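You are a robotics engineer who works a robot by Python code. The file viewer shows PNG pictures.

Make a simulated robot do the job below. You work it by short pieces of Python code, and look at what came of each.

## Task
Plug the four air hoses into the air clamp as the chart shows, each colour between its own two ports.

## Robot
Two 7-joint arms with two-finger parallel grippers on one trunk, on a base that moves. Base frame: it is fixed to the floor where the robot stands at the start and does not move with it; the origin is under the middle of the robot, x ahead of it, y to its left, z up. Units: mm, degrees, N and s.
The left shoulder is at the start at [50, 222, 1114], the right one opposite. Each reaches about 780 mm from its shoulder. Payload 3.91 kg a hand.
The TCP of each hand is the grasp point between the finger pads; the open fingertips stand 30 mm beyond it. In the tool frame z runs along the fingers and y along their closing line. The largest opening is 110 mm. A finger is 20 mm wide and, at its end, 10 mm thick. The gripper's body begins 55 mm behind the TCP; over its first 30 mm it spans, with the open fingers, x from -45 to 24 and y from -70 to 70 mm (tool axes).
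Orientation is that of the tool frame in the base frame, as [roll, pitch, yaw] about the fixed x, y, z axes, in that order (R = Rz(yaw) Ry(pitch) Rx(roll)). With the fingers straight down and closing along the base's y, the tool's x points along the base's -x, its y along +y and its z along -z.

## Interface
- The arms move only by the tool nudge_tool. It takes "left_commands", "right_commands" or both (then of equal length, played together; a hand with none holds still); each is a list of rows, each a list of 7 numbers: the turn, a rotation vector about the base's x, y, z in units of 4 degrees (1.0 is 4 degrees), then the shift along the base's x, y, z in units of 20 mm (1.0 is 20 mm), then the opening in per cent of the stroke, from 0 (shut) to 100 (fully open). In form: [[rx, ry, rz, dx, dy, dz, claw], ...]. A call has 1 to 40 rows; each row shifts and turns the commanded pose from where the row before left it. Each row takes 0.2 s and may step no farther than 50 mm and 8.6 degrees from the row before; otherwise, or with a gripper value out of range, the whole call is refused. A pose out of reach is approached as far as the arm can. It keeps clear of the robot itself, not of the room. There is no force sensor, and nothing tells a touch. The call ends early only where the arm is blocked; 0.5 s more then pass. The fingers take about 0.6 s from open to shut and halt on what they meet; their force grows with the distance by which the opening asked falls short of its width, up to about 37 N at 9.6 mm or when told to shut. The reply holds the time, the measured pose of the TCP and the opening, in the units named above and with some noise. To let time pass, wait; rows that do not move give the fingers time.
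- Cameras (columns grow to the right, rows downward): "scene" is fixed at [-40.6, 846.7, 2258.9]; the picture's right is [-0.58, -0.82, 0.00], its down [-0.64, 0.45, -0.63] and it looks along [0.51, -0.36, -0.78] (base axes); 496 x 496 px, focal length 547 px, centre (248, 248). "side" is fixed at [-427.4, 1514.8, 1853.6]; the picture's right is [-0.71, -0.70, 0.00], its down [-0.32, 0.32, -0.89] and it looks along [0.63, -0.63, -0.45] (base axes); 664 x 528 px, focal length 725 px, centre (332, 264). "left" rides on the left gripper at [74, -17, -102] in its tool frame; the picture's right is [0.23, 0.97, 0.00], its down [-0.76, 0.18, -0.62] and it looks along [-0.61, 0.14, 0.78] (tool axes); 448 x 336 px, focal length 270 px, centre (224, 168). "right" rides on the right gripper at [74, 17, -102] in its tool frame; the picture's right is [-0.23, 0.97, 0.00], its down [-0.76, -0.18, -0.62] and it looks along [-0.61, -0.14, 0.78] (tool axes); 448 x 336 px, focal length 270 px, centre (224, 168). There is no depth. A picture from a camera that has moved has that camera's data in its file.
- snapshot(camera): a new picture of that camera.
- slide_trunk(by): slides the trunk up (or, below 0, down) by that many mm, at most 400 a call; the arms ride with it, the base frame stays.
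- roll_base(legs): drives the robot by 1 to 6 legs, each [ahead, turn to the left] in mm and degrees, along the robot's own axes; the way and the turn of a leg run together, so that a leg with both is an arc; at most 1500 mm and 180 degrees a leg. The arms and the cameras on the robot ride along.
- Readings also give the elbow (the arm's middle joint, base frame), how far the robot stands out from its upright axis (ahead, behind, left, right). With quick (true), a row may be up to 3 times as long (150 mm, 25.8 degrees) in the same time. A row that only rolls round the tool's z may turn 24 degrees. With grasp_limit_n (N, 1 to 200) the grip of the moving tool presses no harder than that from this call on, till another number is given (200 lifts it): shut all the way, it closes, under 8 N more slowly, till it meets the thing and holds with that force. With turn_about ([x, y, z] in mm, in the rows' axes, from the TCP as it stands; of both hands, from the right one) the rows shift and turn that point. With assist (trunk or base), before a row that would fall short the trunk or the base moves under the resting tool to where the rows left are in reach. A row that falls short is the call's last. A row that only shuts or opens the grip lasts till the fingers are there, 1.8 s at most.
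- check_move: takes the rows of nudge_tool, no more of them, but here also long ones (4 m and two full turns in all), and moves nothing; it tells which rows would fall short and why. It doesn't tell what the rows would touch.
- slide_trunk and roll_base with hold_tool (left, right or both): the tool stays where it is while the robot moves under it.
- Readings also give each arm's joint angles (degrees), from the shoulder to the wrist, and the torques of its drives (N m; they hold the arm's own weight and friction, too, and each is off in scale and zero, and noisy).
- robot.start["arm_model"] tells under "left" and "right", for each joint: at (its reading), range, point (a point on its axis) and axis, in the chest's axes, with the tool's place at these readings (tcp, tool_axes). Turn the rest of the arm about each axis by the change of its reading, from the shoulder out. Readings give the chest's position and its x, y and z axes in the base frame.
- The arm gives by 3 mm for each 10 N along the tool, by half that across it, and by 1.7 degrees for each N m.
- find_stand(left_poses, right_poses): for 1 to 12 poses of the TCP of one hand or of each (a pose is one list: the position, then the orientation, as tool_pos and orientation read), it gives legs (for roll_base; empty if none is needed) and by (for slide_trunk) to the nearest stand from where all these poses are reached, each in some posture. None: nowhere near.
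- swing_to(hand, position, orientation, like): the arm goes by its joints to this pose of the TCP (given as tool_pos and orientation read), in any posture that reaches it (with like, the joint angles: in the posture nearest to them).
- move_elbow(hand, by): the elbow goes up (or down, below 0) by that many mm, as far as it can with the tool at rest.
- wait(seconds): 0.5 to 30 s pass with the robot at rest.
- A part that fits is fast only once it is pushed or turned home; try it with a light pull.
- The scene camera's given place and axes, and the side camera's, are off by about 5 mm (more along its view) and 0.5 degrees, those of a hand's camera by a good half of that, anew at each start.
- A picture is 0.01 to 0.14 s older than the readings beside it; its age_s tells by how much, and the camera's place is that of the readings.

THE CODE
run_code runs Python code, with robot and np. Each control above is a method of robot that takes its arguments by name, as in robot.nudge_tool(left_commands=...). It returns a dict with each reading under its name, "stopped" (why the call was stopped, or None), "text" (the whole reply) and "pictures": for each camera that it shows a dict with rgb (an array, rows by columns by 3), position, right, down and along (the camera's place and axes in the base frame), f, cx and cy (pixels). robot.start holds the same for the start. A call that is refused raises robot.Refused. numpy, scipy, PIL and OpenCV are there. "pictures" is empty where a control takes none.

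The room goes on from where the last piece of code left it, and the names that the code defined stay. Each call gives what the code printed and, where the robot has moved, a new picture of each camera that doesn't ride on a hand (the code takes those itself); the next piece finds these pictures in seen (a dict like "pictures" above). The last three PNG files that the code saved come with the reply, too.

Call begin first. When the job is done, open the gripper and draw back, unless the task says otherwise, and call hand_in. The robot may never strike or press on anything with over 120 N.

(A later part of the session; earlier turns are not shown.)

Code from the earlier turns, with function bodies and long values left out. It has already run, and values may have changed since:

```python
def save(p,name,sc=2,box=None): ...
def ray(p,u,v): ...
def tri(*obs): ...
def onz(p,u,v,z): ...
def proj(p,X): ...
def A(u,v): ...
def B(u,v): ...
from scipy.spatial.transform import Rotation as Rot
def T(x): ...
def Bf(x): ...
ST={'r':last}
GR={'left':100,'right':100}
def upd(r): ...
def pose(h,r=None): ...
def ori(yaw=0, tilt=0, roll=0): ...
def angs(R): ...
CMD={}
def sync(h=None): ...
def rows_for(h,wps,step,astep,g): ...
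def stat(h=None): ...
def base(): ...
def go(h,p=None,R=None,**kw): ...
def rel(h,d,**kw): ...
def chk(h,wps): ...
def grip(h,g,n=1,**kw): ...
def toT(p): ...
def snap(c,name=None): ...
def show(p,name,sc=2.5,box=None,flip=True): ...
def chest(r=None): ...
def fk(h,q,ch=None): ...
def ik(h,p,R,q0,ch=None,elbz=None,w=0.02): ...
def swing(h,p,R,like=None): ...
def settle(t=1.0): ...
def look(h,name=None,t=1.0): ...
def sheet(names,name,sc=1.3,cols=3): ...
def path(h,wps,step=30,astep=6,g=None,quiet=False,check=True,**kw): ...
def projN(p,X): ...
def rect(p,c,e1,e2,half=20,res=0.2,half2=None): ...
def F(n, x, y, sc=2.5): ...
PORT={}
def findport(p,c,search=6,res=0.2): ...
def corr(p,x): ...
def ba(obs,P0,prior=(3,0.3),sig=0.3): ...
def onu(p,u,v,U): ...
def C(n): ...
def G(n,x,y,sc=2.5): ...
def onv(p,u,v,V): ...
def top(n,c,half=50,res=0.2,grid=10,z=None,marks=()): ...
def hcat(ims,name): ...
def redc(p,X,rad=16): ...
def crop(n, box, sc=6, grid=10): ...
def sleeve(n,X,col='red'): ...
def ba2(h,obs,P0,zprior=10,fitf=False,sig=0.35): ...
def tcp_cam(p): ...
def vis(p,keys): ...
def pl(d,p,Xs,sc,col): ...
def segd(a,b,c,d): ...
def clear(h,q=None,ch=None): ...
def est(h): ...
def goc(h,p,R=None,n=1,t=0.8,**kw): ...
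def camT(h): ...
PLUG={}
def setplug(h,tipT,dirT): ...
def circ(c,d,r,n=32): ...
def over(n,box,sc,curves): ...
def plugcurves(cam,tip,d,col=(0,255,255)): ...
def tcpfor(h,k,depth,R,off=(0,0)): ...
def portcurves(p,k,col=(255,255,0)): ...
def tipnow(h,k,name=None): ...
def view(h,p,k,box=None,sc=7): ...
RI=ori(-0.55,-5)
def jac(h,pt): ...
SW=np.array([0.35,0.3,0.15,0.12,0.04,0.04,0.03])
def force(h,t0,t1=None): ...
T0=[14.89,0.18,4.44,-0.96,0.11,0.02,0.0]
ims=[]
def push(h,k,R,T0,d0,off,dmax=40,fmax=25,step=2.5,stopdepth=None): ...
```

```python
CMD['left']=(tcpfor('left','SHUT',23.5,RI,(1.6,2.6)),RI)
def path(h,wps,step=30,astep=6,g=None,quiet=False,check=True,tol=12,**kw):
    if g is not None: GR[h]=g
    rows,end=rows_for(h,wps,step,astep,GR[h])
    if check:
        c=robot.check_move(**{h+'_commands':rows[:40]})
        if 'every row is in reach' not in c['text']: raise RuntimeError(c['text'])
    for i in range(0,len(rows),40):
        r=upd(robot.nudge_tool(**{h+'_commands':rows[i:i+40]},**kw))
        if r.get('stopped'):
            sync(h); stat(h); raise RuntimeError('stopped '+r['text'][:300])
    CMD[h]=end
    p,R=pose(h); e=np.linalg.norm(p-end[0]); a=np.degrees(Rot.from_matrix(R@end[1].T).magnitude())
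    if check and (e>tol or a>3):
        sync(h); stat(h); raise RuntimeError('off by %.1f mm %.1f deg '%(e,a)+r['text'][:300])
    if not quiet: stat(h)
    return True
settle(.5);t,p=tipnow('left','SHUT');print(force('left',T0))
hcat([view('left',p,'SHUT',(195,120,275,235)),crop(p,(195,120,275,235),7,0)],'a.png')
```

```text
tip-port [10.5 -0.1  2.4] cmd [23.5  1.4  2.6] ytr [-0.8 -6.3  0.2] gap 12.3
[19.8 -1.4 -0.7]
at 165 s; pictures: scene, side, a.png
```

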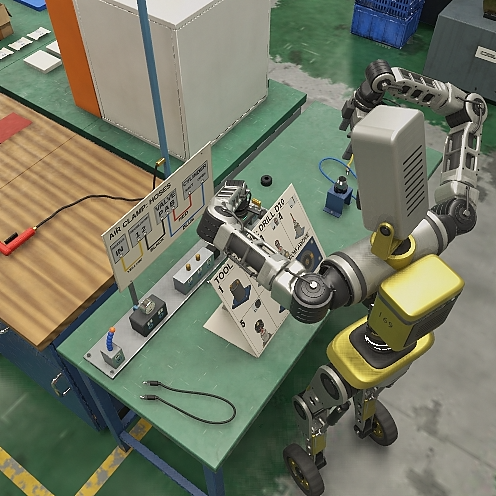

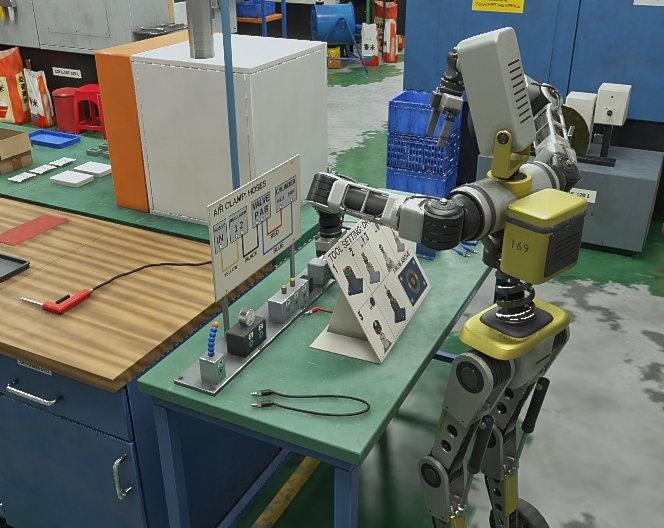

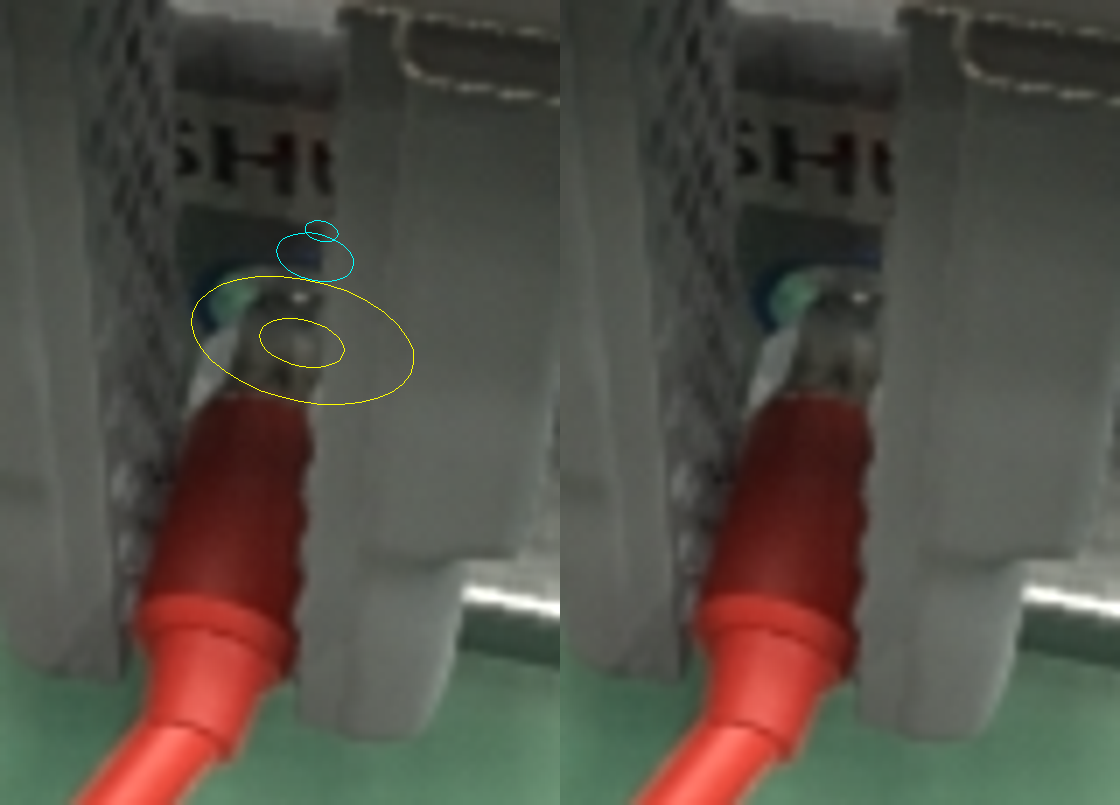

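```python
RI2=ori(-0.4,-3.8)
dp,off=push('left','SHUT',RI2,T0,24,(1.6,2.6),dmax=36,fmax=32,step=2)
```

```text
cmd 24.0 [1.6 2.6] tip [14.4 -0.5  0.9] F [16.2 -1.2 -1.3] ytr [-0.6 -4.6  0. ] chest [377.5  -1.7]
cmd 26.0 [2.  2.8] tip [14.1 -0.6  1.1] F [20.6  0.1 -0.5] ytr [-0.6 -5.   0. ] chest [377.1  -1.8]
cmd 28.0 [1.9 2.9] tip [13.2 -0.2  0.9] F [22.8 -0.4 -0.5] ytr [-0.7 -5.2  0. ] chest [376.8  -1.7]
cmd 30.0 [2.1 2.9] tip [15.1 -0.7  0.4] F [27.  -1.  -0.3] ytr [-0.8 -5.5  0.2] chest [375.9  -1.2]
cmd 32.0 [2.4 3. ] tip [15.  -0.7  0.5] F [28.4 -0.6 -1.1] ytr [-0.8 -5.7  0.3] chest [375.8  -1.3]
cmd 34.0 [2.6 3.2] tip [15.6  0.1 -0.4] F [30.8 -1.6 -0.5] ytr [-0.8 -6.1  0.2] chest [375.7  -1.1]
cmd 36.0 [3.  3.2] tip [15.2 -0.6 -0.4] F [33.1 -0.6  1.2] ytr [-0.8 -6.3  0.2] chest [375.5  -1.3]
at 172 s; pictures: scene, side, a.png
```

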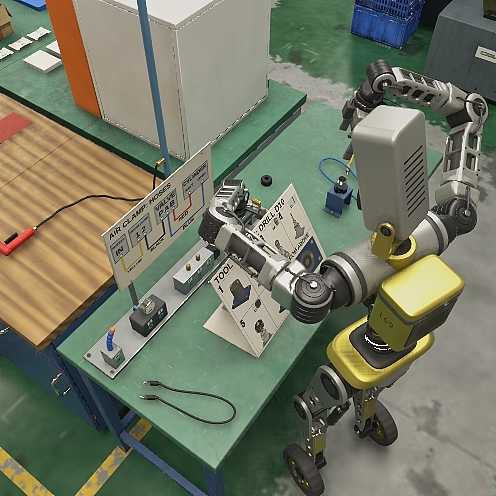

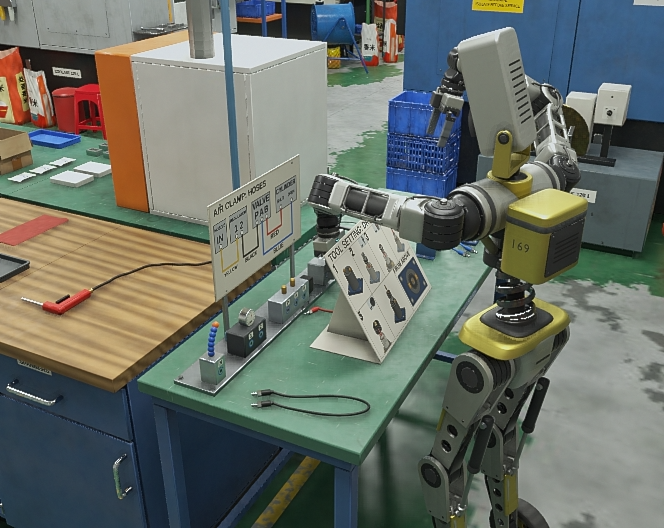

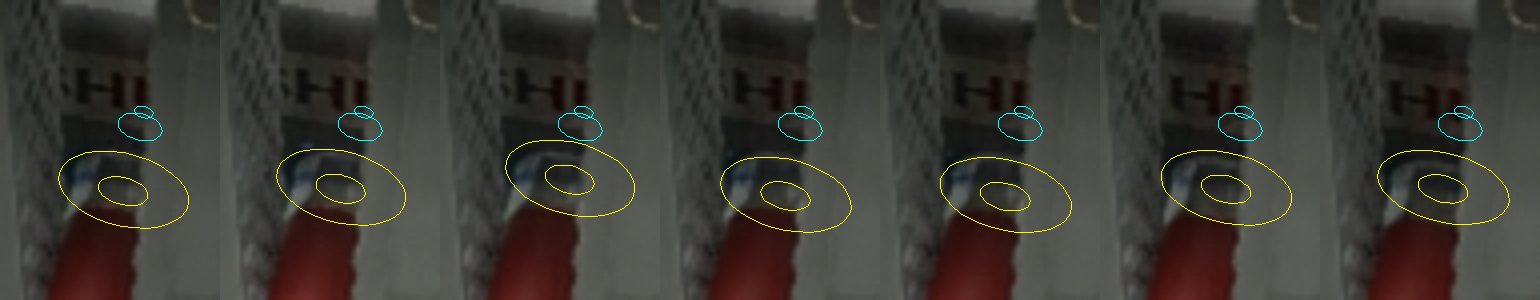

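```python
def pull(h,k,R,T0,ds,off):
    ims=[];box=(205,125,260,230) if h=='left' else (188,125,243,230)
    for dpt in ds:
        go(h,tcpfor(h,k,dpt,R,off),R,quiet=True,check=False,step=4);settle(.5)
        a,Ra,p=est(h); t=a+Ra@PLUG[h][0]-PORT[k]; f=force(h,T0)
        print('cmd %.1f'%dpt,'tip',t,'F',f,'ytr',angs(Ra)); ims.append(view(h,p,k,box,5))
        if f[0]<-6: break
    hcat(ims,'a.png')
pull('left','SHUT',RI,T0,[20,14,11,8,6],(1.5,1.5))
```

```text
cmd 20.0 tip [15.5 -0.8  0.5] F [4.7 1.  2.9] ytr [-0.5 -5.4  0.2]
cmd 14.0 tip [15.6  0.4  0.4] F [-4.8  2.3  6. ] ytr [-0.4 -4.6  0. ]
cmd 11.0 tip [16.2  0.8  0.1] F [-10.2   3.7   6.6] ytr [-0.5 -4.  -0.1]
at 176 s; pictures: scene, side, a.png
```

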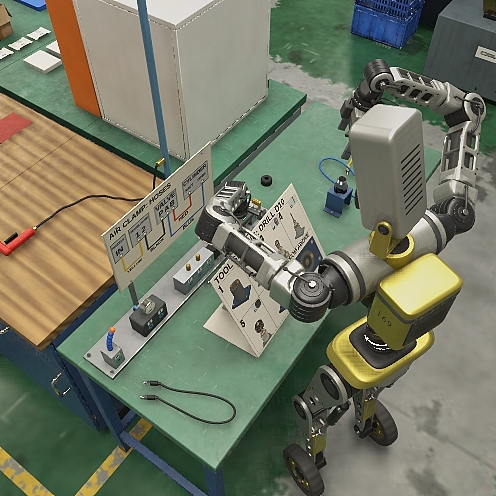

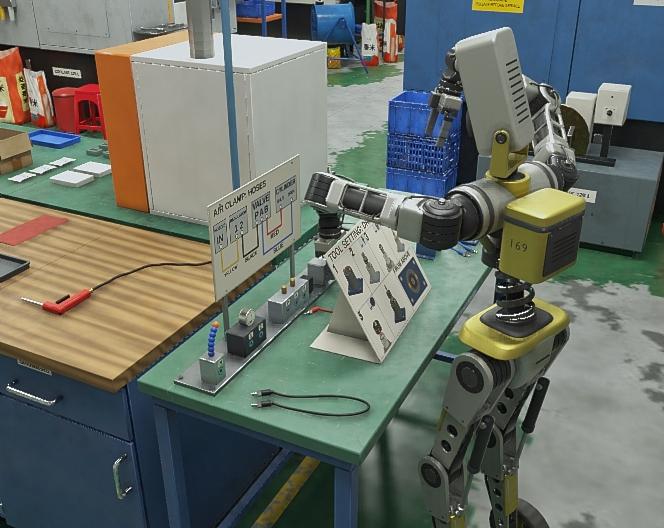

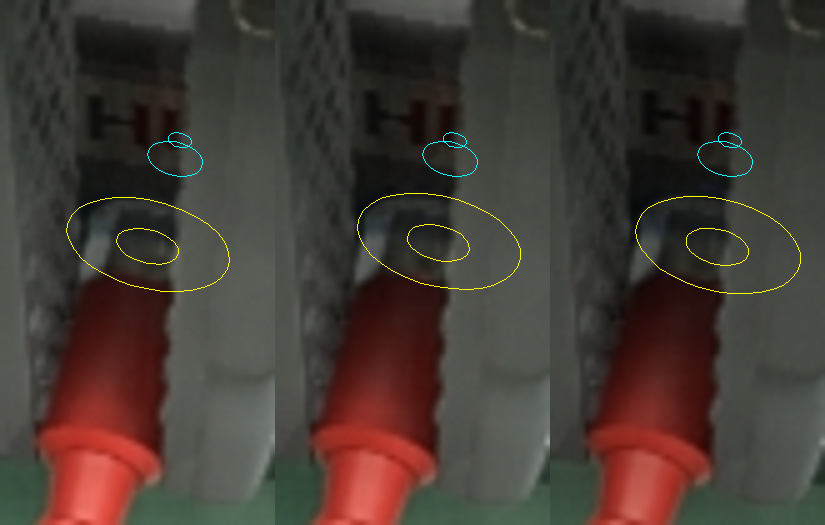

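```python
def release(h,k,R,d=16,off=(0.5,0.5),up=45):
    go(h,tcpfor(h,k,d,R,off),R,quiet=True,check=False,step=4);settle(.5)
    grip(h,28);settle(.5);sync(h)
    rel(h,(-3,0,up),step=12)
release('left','SHUT',RI);print(clear('left'))
p=look('left','S5');show(p,'a.png')
go('left',(880,40,960),ori(0,-5),step=15,g=50);print(clear('left'))
p=look('left','S6');show(p,'b.png');top('S6',(860,40,856.5),70,0.2).save('c.png')
```

```text
gap 30.5
left p [898.9 -89.5 961.1] ytr [-0.4 -4.4  0. ] gap 30.5 elb [ 801.9  152.4 1267.2] q [99.3, 18.7, -122.5, 73.2, -67.1, 66.7, -112.5]
(119, 148, 122)
left p [877.8  39.4 959. ] ytr [-0.2 -5.1 -0.4] gap 54.7 elb [ 787.   276.4 1274. ] q [103.8, 42.6, -125.6, 96.1, -76.2, 64.9, -112.2]
(111, 163, 110)
at 183 s; pictures: scene, side, a.png, b.png, c.png
```

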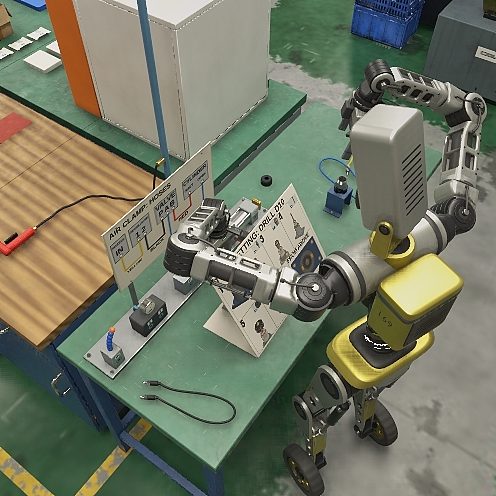

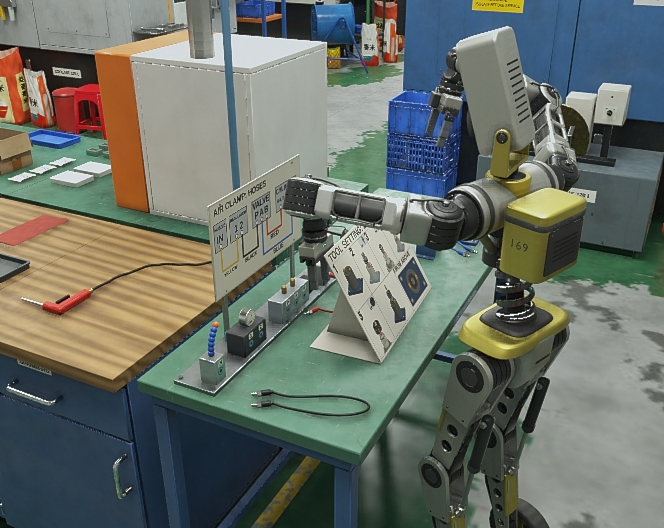

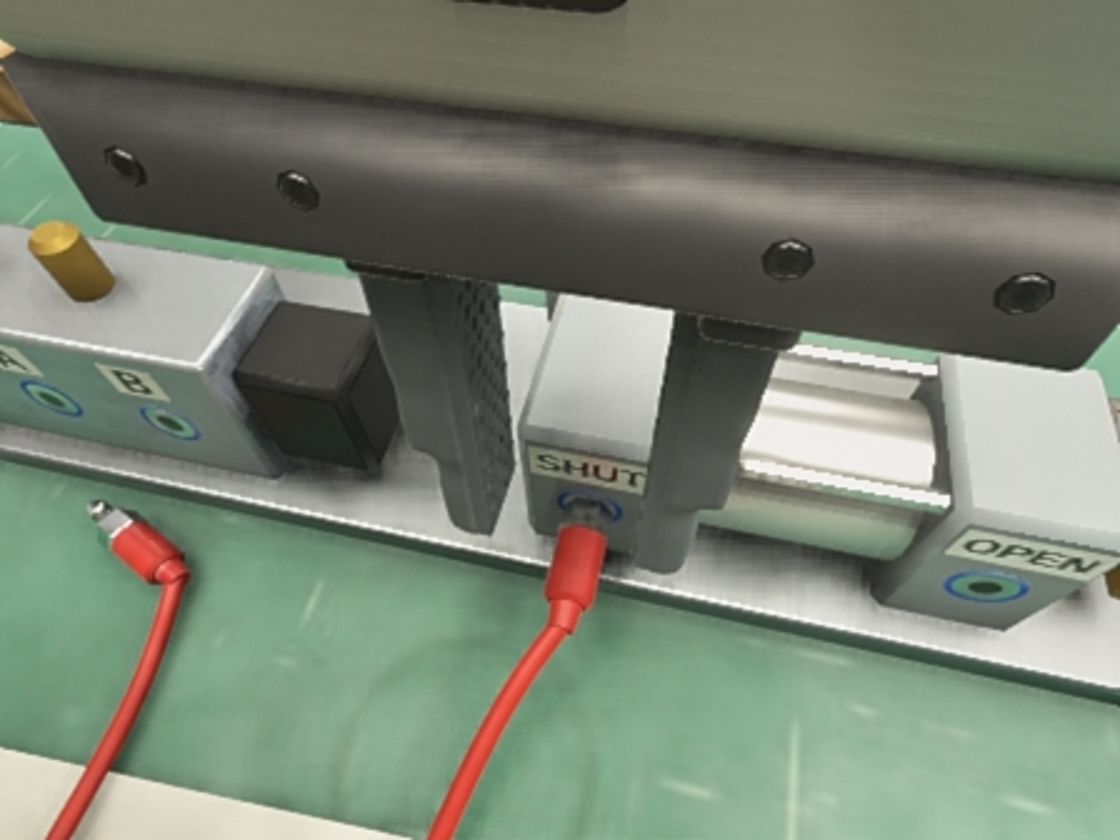

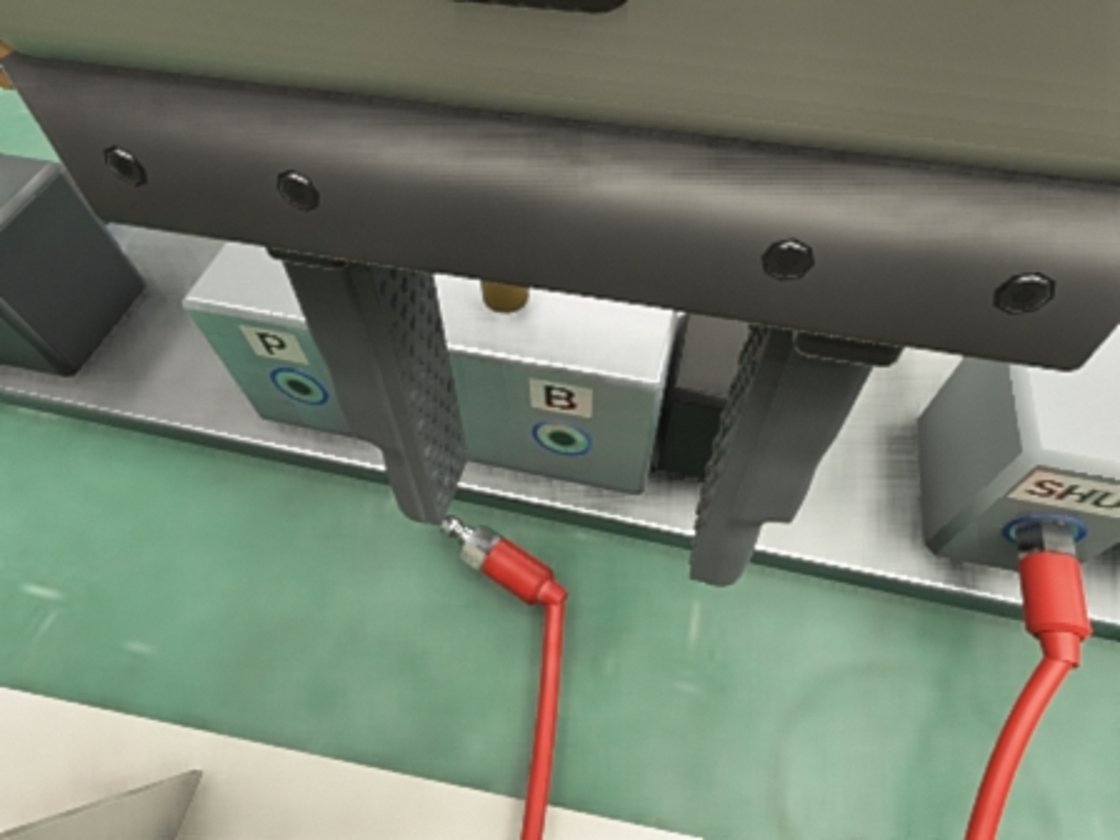

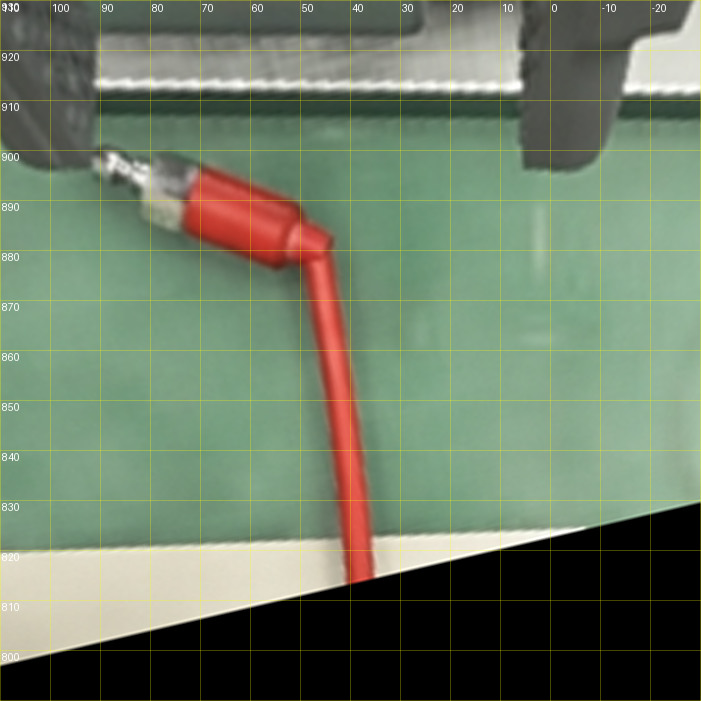

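```python
RG=ori(8,-8)
def tcp_for_point(X,R,zt=24): return np.array(X,float)-R@np.array([0,0,zt])
tp=tcp_for_point((861,43,858),RG);print(tp)
goc('left',tp+[0,0,35],RG,g=22,step=10);print(clear('left'))
r=upd(robot.move_elbow(hand='left',by=40));print(clear('left'))
goc('left',tp+[0,0,12],RG,step=8);print(clear('left'))
p=snap('left');show(p,'a.png')
```

```text
[864.3  43.5 881.8]
left p [863.4  41.6 915.6] ytr [ 7.8 -8.  -0.1] gap 24.3 elb [ 791.2  277.2 1245.6] q [96.7, 43.1, -124.4, 95.1, -78.3, 61.6, -104.9]
(86, 141, 108)
(94, 168, 109)
left p [866.5  43.  894.7] ytr [ 8.3 -8.  -0.2] gap 24.3 elb [ 797.6  259.2 1260.1] q [99.0, 38.3, -133.8, 92.4, -73.1, 53.6, -106.9]
(87, 146, 115)
at 190 s; pictures: scene, side, a.png
```

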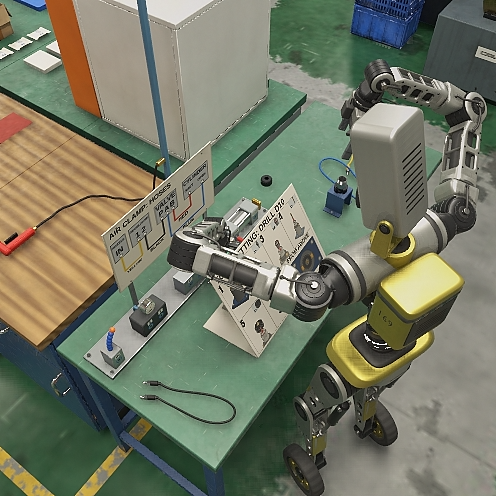

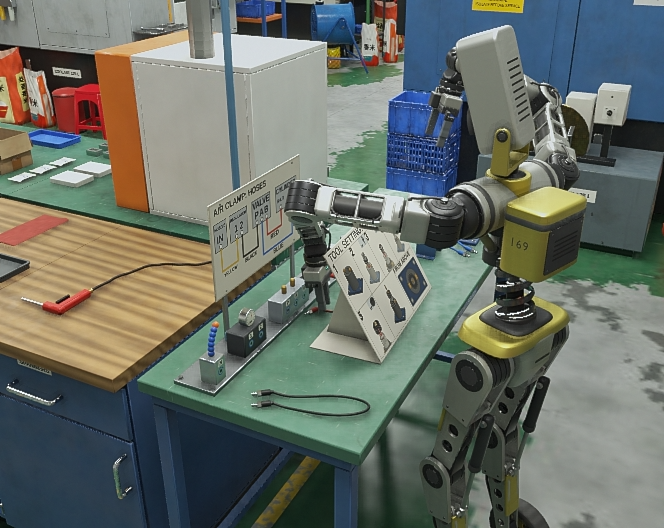

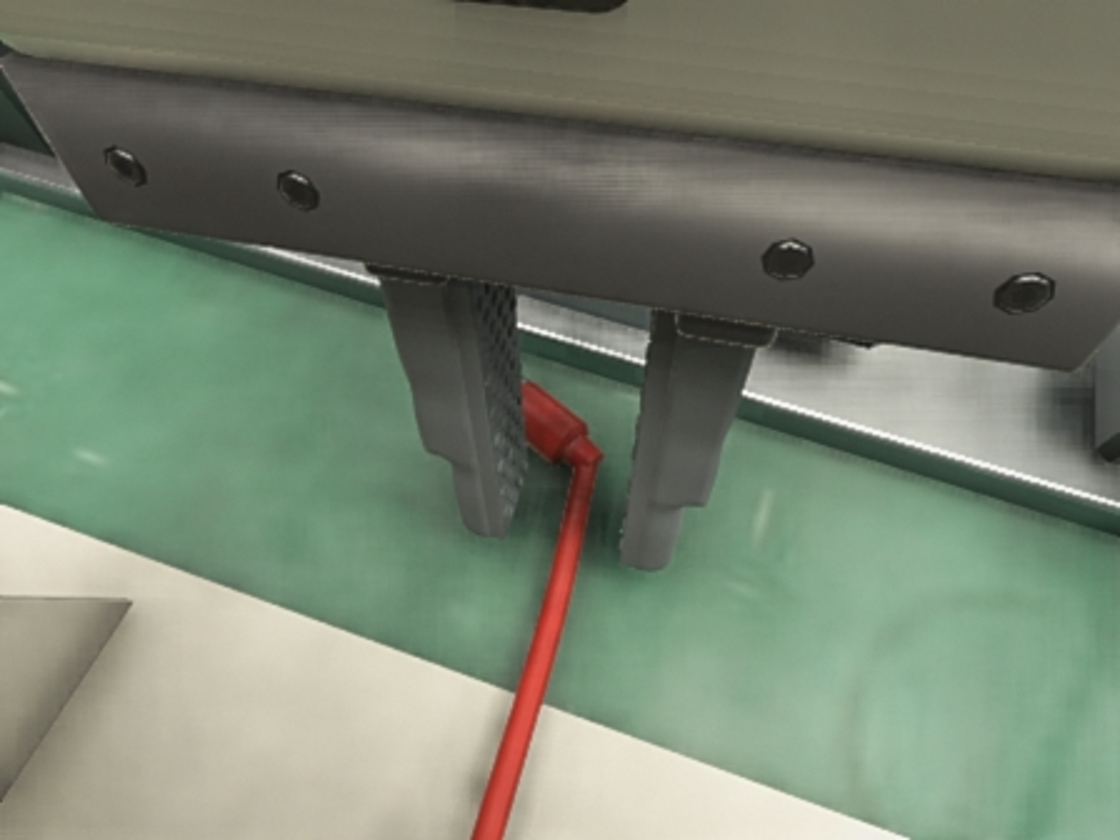

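```python
goc('left',(864,43.5,882.8),RG,step=5)
grip('left',0,grasp_limit_n=12);settle(.5)
rel('left',(-25,20,1),step=4);settle(.5);print(clear('left'));p1=snap('left')
grip('left',22,grasp_limit_n=200);settle(1)
rel('left',(22,0,35),step=8);p=look('left','S7');print(clear('left'))
sheet([p1,p],'a.png',1.6,2);top('S7',(865,60,856.5),50,0.15).save('b.png')
```

```text
left p [863.2  44.6 882.6] ytr [ 7.9 -7.6  0.1] gap 24.3 elb [ 795.2  266.1 1234.3] q [96.0, 40.4, -129.1, 93.1, -77.6, 56.5, -105.2]
gap 5.6
left p [837.7  63.5 885.1] ytr [ 7.9 -7.6  0. ] gap 5.6 elb [ 787.4  301.4 1222.7] q [93.4, 47.7, -124.0, 101.5, -85.6, 59.8, -100.2]
(57, 132, 91)
gap 24.6
left p [860.5  63.  918.7] ytr [ 7.9 -7.8  0. ] gap 24.6 elb [ 782.6  301.7 1239.5] q [95.9, 48.0, -121.7, 98.2, -81.5, 64.2, -104.8]
(82, 146, 104)
at 202 s; pictures: scene, side, a.png, b.png
```

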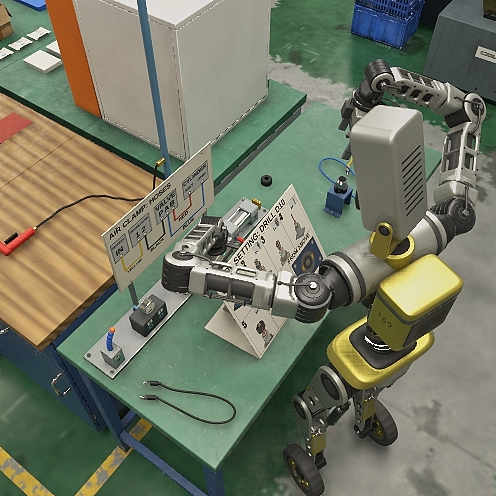

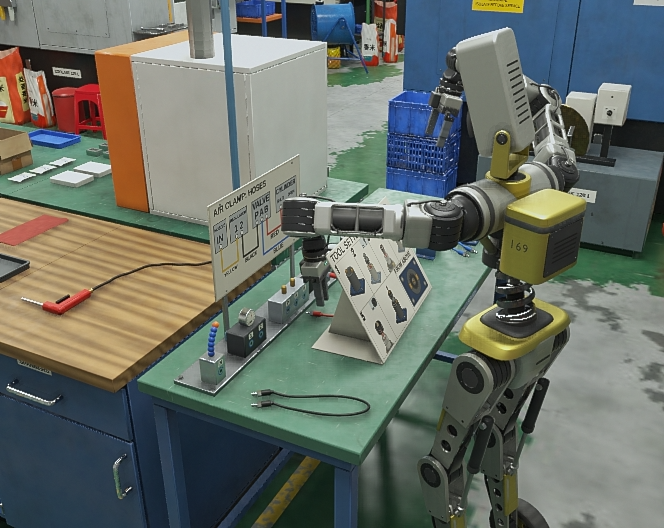

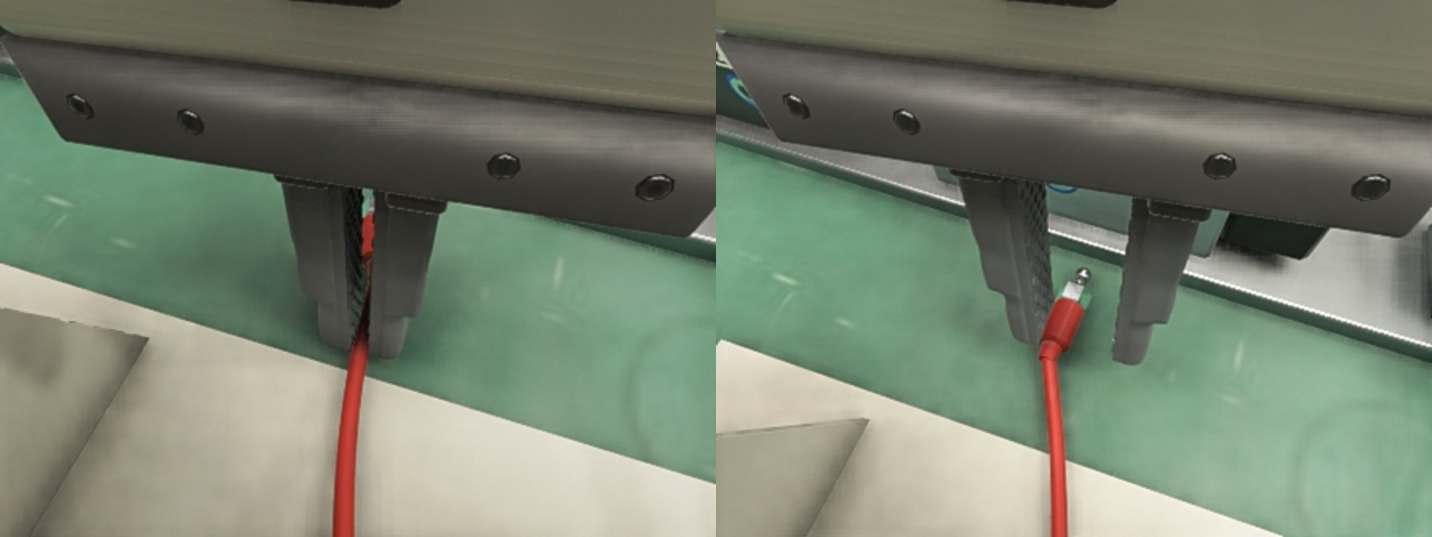

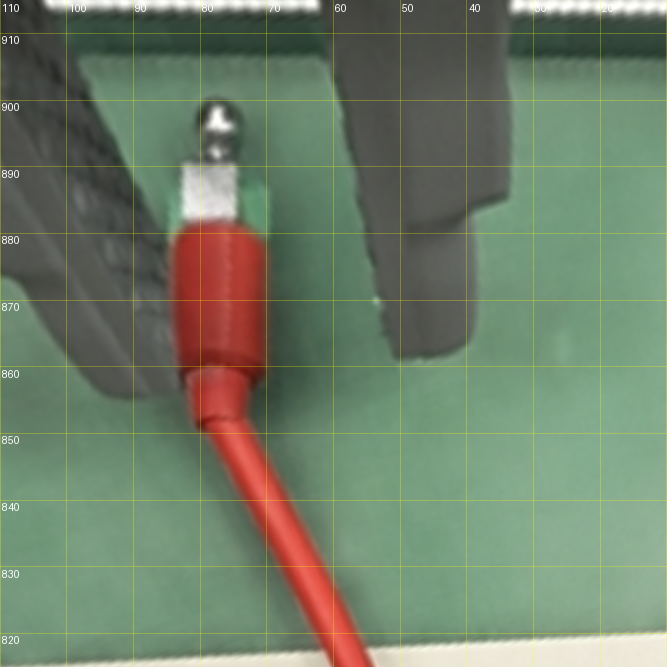

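```python
def pick(h,tip,yaw,tilt,zax=856.5,back=33,g=28,name='pk',zc=None):
    R=ori(yaw,tilt); d=np.array([np.cos(np.radians(yaw)),np.sin(np.radians(yaw)),0]); t=np.radians(abs(tilt))
    z=(zax-6.5+1.3 if zc is None else zc)+30*np.cos(t)+10*np.sin(t)
    zt=(z-zax)/np.cos(t); tp=np.array([tip[0],tip[1],zax])-d*back-R@np.array([0,0,zt])
    goc(h,tp+[0,0,14],R,g=g,step=10); print(clear(h))
    goc(h,tp,R,step=5); print(clear(h))
    a0,Ra0,p0=est(h)
    grip(h,0,grasp_limit_n=200);settle(.5);a,Ra,p=est(h)
    Rg=ori(0,tilt); setplug(h,Rg.T@np.array([back+(np.array([tip[0],tip[1],0])-d*back-np.r_[a[:2],0])@d,0,zax-(a[2]+a0[2])/2]),Rg.T@np.array([1.,0,0]));print(PLUG[h])
    rel(h,(0,0,30),step=8,quiet=True);p2=look(h,name,.7)
    box=(190,120,270,250) if h=='left' else (178,120,258,250)
    hcat([crop(p0,box,6,0)]+[over(q,box,6,plugcurves(camT(h),*PLUG[h])) for q in (p,p2)],'a.png')
goc('left',(871,77,915),ori(1,-7),g=28,step=10)
r=upd(robot.move_elbow(hand='left',by=40));print(clear('left'))
pick('left',(900,77.3),1,-7)
```

```text
left p [871.1  77.9 914.3] ytr [ 0.9 -6.9  0.2] gap 30.6 elb [ 782.3  306.1 1240.4] q [95.3, 49.3, -121.8, 96.8, -82.6, 64.7, -113.8]
(95, 170, 113)
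left p [871.3  76.9 896.5] ytr [ 0.9 -6.8  0. ] gap 30.6 elb [ 788.1  282.4 1259.8] q [100.7, 43.9, -134.4, 95.2, -76.6, 55.5, -115.3]
(85, 152, 117)
left p [871.6  76.3 882.4] ytr [ 0.9 -6.8  0. ] gap 30.6 elb [ 788.7  289.7 1239.7] q [95.6, 44.9, -129.5, 93.9, -80.3, 57.0, -114.5]
(77, 138, 121)
gap 12.5
(array([-31.9,   0. ,  21.9]), array([-1. ,  0. , -0.1]))
at 214 s; pictures: scene, side, a.png
```

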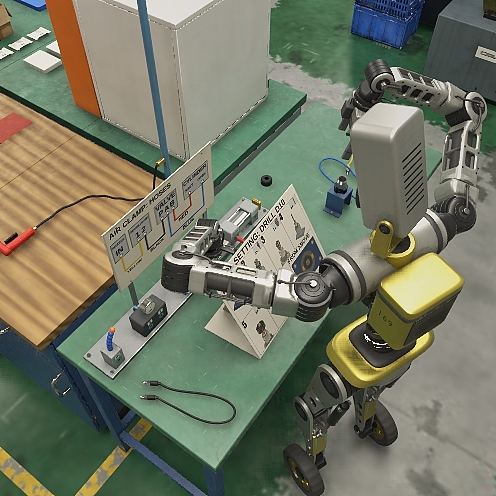

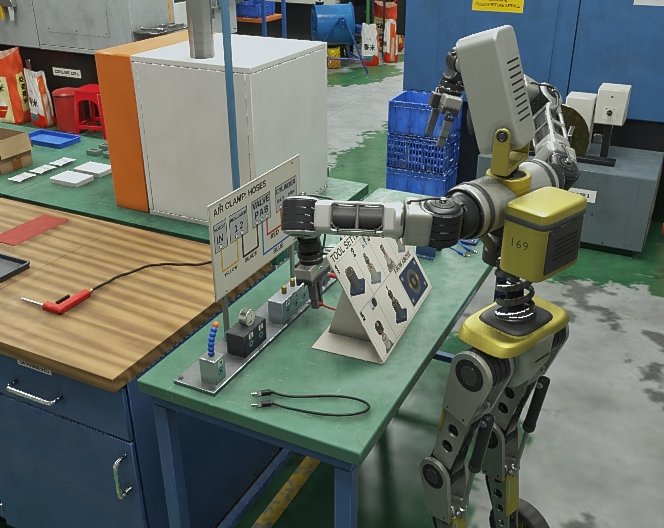

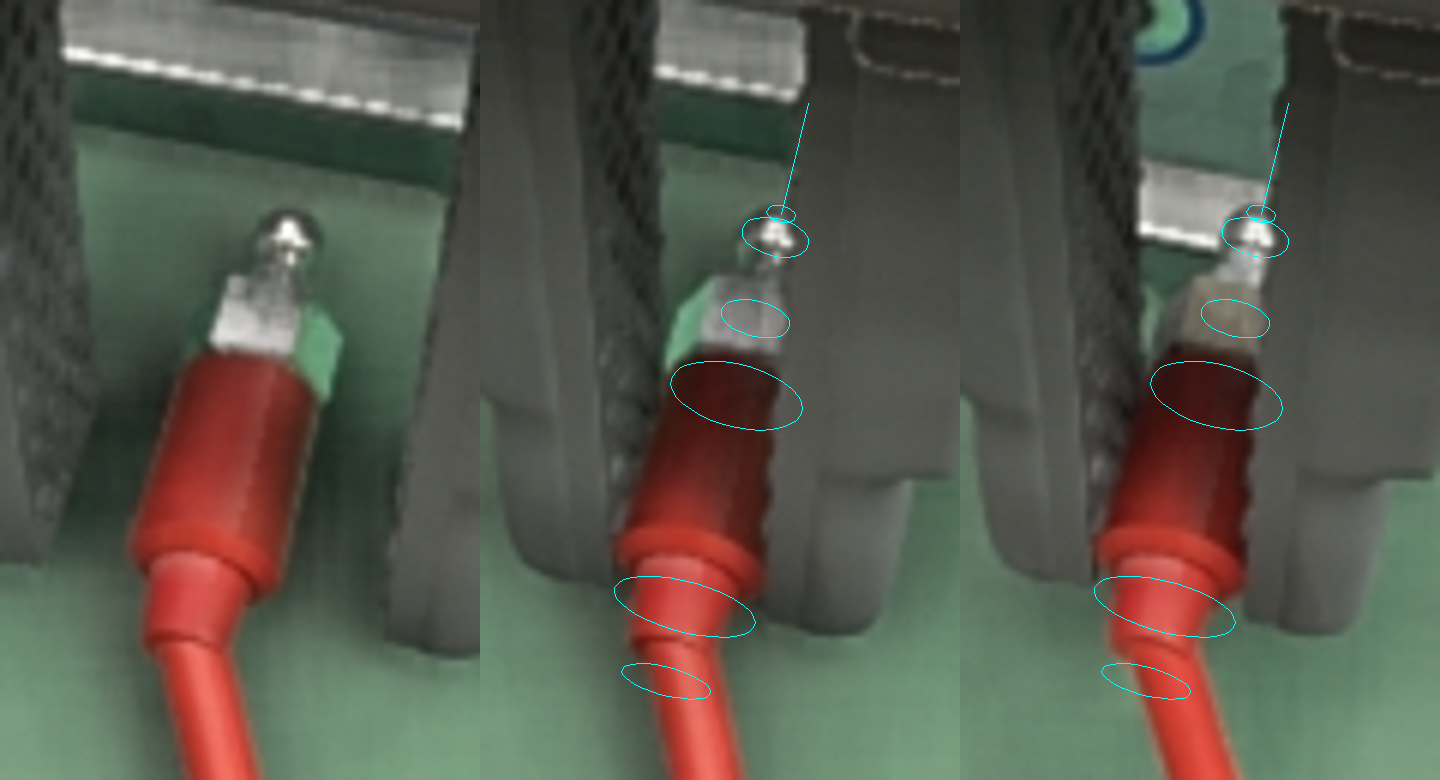

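```python
INS={}
def tare(h,n=3):
    L=[]
    for i in range(n): settle(.5); L.append(ST['r'][h+'_joint torques'])
    return np.mean(L,0)
def align(h,k,tilt,off=(0.3,1.5),yaw=-0.55,roll=0):
    R=ori(yaw,tilt,roll)
    goc(h,tcpfor(h,k,-9,R,off),R,step=10)
    goc(h,tcpfor(h,k,-4,R,off),R,n=2,step=4);print(clear(h))
    go(h,tcpfor(h,k,-2,R,off),R,quiet=True,check=False)
    INS.update(h=h,k=k,tilt=tilt,yaw=yaw,roll=roll,off=np.array(off,float),d=-2.,T0=tare(h),f=np.zeros(3))
    t,p=tipnow(h,k); hcat([view(h,p,k),crop(p,(195,120,275,235) if h=='left' else (173,120,253,235),7,0)],'b.png')
def advance(dmax,fmax=26,step=2,miss=7):
    I=INS;h,k=I['h'],I['k'];ims=[];box=(205,125,260,200) if h=='left' else (188,125,243,200)
    while I['d']+step<=dmax+1e-6:
        I['d']+=step
        R=ori(I['yaw'],I['tilt']+0.07*max(0,I['f'][0]),I['roll'])
        go(h,tcpfor(h,k,I['d'],R,I['off']),R,quiet=True,check=False);settle(.5)
        a,Ra,p=est(h); t=a+Ra@PLUG[h][0]-PORT[k]; f=force(h,I['T0']);I['f']=f;I['t']=t
        print('cmd %.1f'%I['d'],I['off'],'tip',t,'F',f,'ytr',angs(Ra)); ims.append(view(h,p,k,box,4))
        if np.linalg.norm(f)>fmax: break
        if t[0]<3.0 and f[0]>miss: print('MISS?');break
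        if t[0]>2.5: I['off']-=np.clip(f[1:]*[0.3,0.22],-.8,.8)
    hcat(ims[-7:],'a.png')
align('left','B',-7)
advance(8)
```

```text
left p [883.1  53.5 916.9] ytr [-0.5 -6.8  0. ] gap 12.5 elb [ 793.4  280.7 1242.8] q [94.5, 43.9, -121.5, 91.5, -80.2, 64.4, -115.8]
left p [887.1  52.6 917. ] ytr [-0.7 -6.8  0. ] gap 12.5 elb [ 791.5  282.1 1240.6] q [94.1, 43.6, -121.2, 90.5, -79.9, 64.6, -116.5]
(95, 138, 128)
tip-port [-2.9 -0.6  1.9] cmd [-2.   0.3  1.5] ytr [-0.6 -6.9  0. ] gap 12.5
cmd 0.0 [0.3 1.5] tip [-1.1  0.1  1.3] F [ 0.  -0.1  0.1] ytr [-0.6 -7.  -0. ]
cmd 2.0 [0.3 1.5] tip [1.3 0.  2.6] F [0.8 2.3 0.4] ytr [-0.9 -7.  -0.3]
cmd 4.0 [0.3 1.5] tip [ 2.  -0.6  3.3] F [2.3 2.9 0.3] ytr [-0.8 -7.1 -0.3]
cmd 6.0 [0.3 1.5] tip [ 3.8 -0.1  2.7] F [ 4.3  2.1 -1.6] ytr [-0.9 -7.1 -0.2]
cmd 8.0 [-0.3  1.9] tip [ 4.1 -0.7  2.2] F [ 7.4  0.5 -1.4] ytr [-0.7 -7.6  0. ]
at 227 s; pictures: scene, side, b.png, a.png
```

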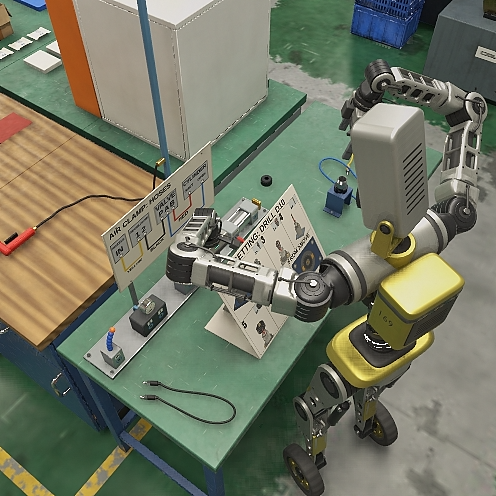

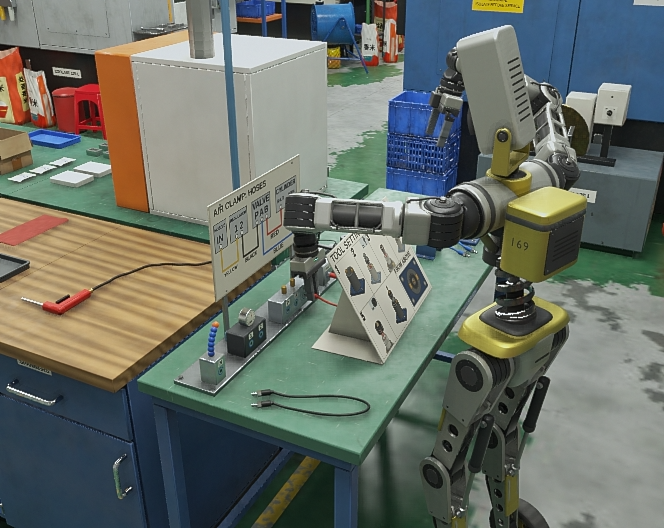

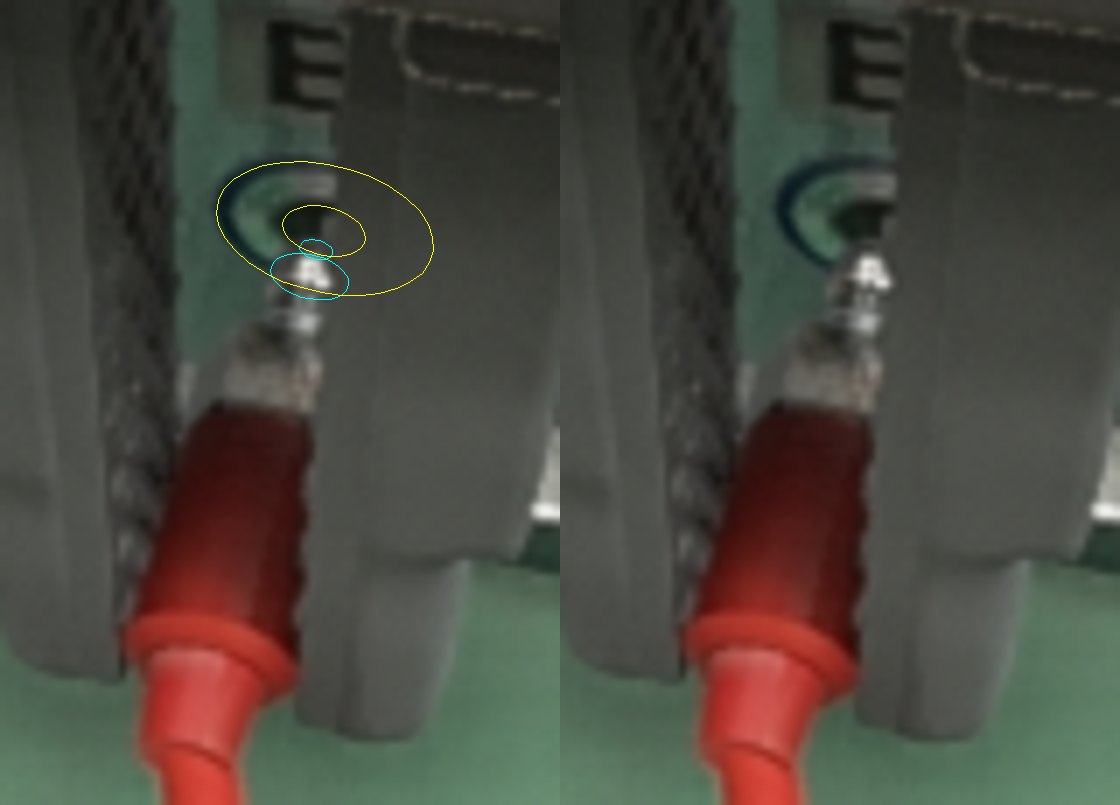

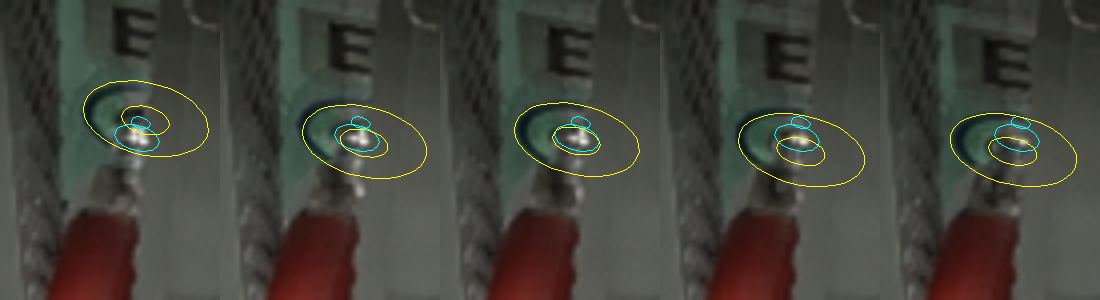

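```python
advance(34,fmax=26)
```

```text
cmd 10.0 [-0.5  2.2] tip [ 6.6 -1.   2.7] F [ 7.3 -0.4 -1.4] ytr [-0.9 -7.1 -0.1]
cmd 12.0 [-0.4  2.5] tip [ 6.6 -0.3  2.9] F [10.4 -0.8 -2. ] ytr [-0.9 -7.3  0. ]
cmd 14.0 [-0.1  2.9] tip [ 6.5 -0.1  3.2] F [12.3 -1.  -0.5] ytr [-0.9 -7.7  0. ]
cmd 16.0 [0.2 3. ] tip [ 6.3 -0.2  2.6] F [15.6 -0.6 -0.8] ytr [-1.  -7.6  0.1]
cmd 18.0 [0.4 3.2] tip [ 6.9 -0.2  2.6] F [17.7  0.1 -2.8] ytr [-1.  -7.7 -0. ]
cmd 20.0 [0.3 3.8] tip [ 7.8 -1.   2.9] F [20.3  0.2 -1.9] ytr [-0.8 -7.2  0.1]
cmd 22.0 [0.3 4.2] tip [ 7.5 -0.5  2.8] F [23.   0.5 -1.7] ytr [-0.8 -7.5  0.1]
cmd 24.0 [0.1 4.6] tip [ 8.  -0.6  1.9] F [26.5  1.3  0.2] ytr [-1.  -7.8  0.1]
at 235 s; pictures: scene, side, a.png
```

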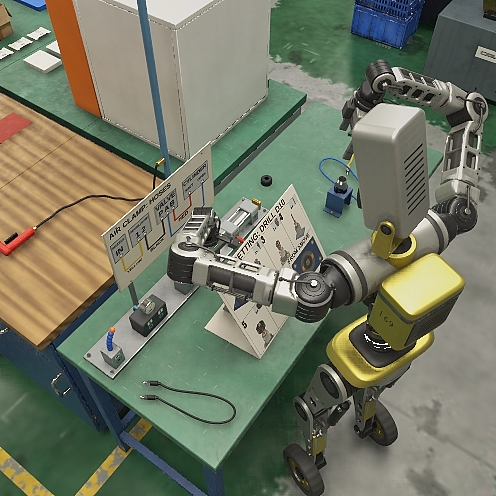

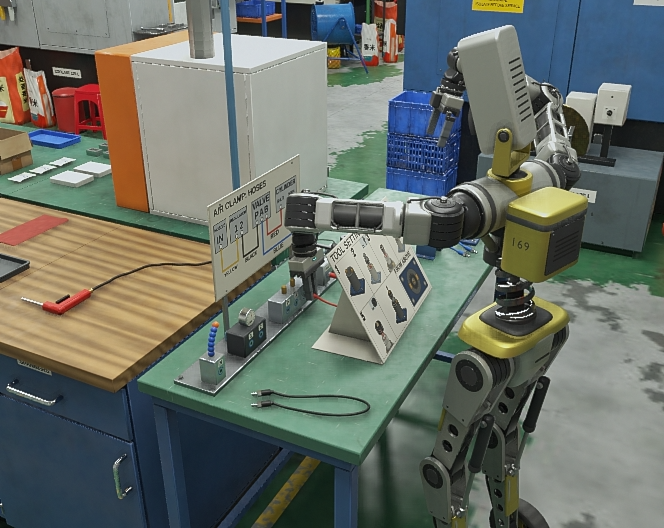

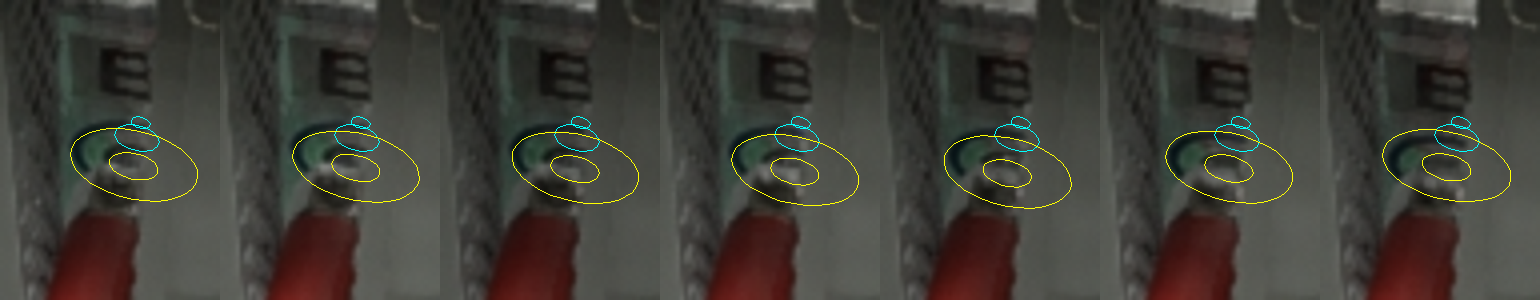

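```python
def rock(seq,d=None,stop=11):
    I=INS;h,k=I['h'],I['k'];ims=[];box=(205,125,260,200) if h=='left' else (188,125,243,200)
    if d is not None: I['d']=d
    for dy,dt in seq:
        R=ori(I['yaw']+dy,I['tilt']+0.07*max(0,I['f'][0])+dt,I['roll'])
        go(h,tcpfor(h,k,I['d'],R,I['off']),R,quiet=True,check=False);settle(.5)
        a,Ra,p=est(h); t=a+Ra@PLUG[h][0]-PORT[k]; f=force(h,I['T0']);I['t']=t
        print((dy,dt),'tip',t,'F',f,'ytr',angs(Ra)); ims.append(view(h,p,k,box,4))
        if t[0]>stop: I['yaw']+=dy;I['tilt']+=dt;I['f']=f;break
    hcat(ims[-7:],'a.png')
INS['off']=np.array([0.,4.])
rock([(0.5,1.2),(0.5,2.2),(0.5,0),(0.5,-1.2)],d=23)
```

```text
(0.5, 1.2) tip [10.9 -1.2  2.3] F [20.3 -0.2  0.3] ytr [-0.3 -5.7  0.1]
(0.5, 2.2) tip [11.8 -0.7  1.7] F [18.7  1.1  0.5] ytr [-0.6 -4.4 -0.1]
at 237 s; pictures: scene, side, a.png
```

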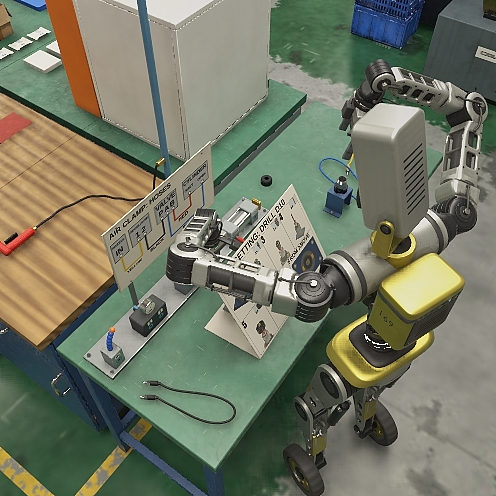

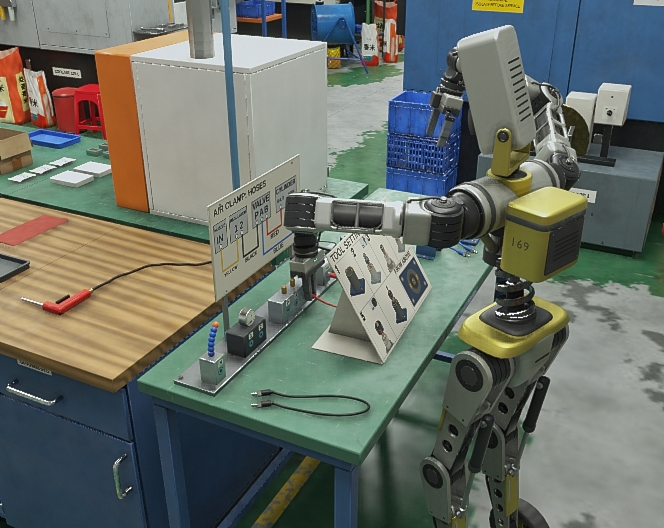

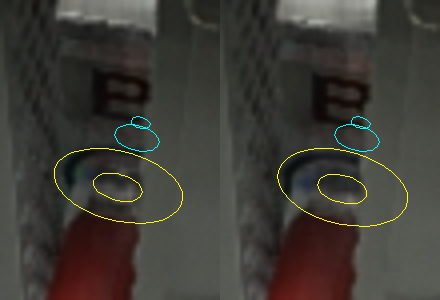

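```python
INS['tilt']-=0.5
advance(32,fmax=26)
def test(ds=None):
    I=INS;h,k=I['h'],I['k'];t=I['t'];R=ori(I['yaw'],I['tilt'],I['roll'])
    I['seat']=t[0]; I['off']=np.array([I['off'][0]*.5,min(I['off'][1],t[2]+1)])
    pull(h,k,R,I['T0'],ds or [t[0]+4,t[0]-1,t[0]-4,t[0]-6],I['off'])
def letgo(up=45):
    I=INS; release(I['h'],I['k'],ori(I['yaw'],I['tilt'],I['roll']),I['seat'],I['off'],up)
test()
```

```text
cmd 25.0 [0. 4.] tip [11.5 -1.   2. ] F [21.6  1.   0.7] ytr [-0.4 -5.3  0. ]
cmd 27.0 [-0.3  3.8] tip [11.4  0.4  2.6] F [23.9 -1.4 -0.1] ytr [-0.3 -5.5  0.2]
cmd 29.0 [0.1 3.9] tip [12.7  0.5  2.2] F [28.5 -0.3 -0.6] ytr [-0.4 -6.   0.2]
cmd 16.7 tip [11.9 -0.   1.7] F [3.9 0.9 2.8] ytr [-0.3 -5.7 -0.3]
cmd 11.7 tip [12.1  0.7  2.1] F [-4.8  1.7  7.3] ytr [-0.2 -5.3 -0.5]
cmd 8.7 tip [12.3 -0.9  2.5] F [-10.2   3.    8.7] ytr [-0.2 -4.9 -0.3]
at 243 s; pictures: scene, side, a.png
```

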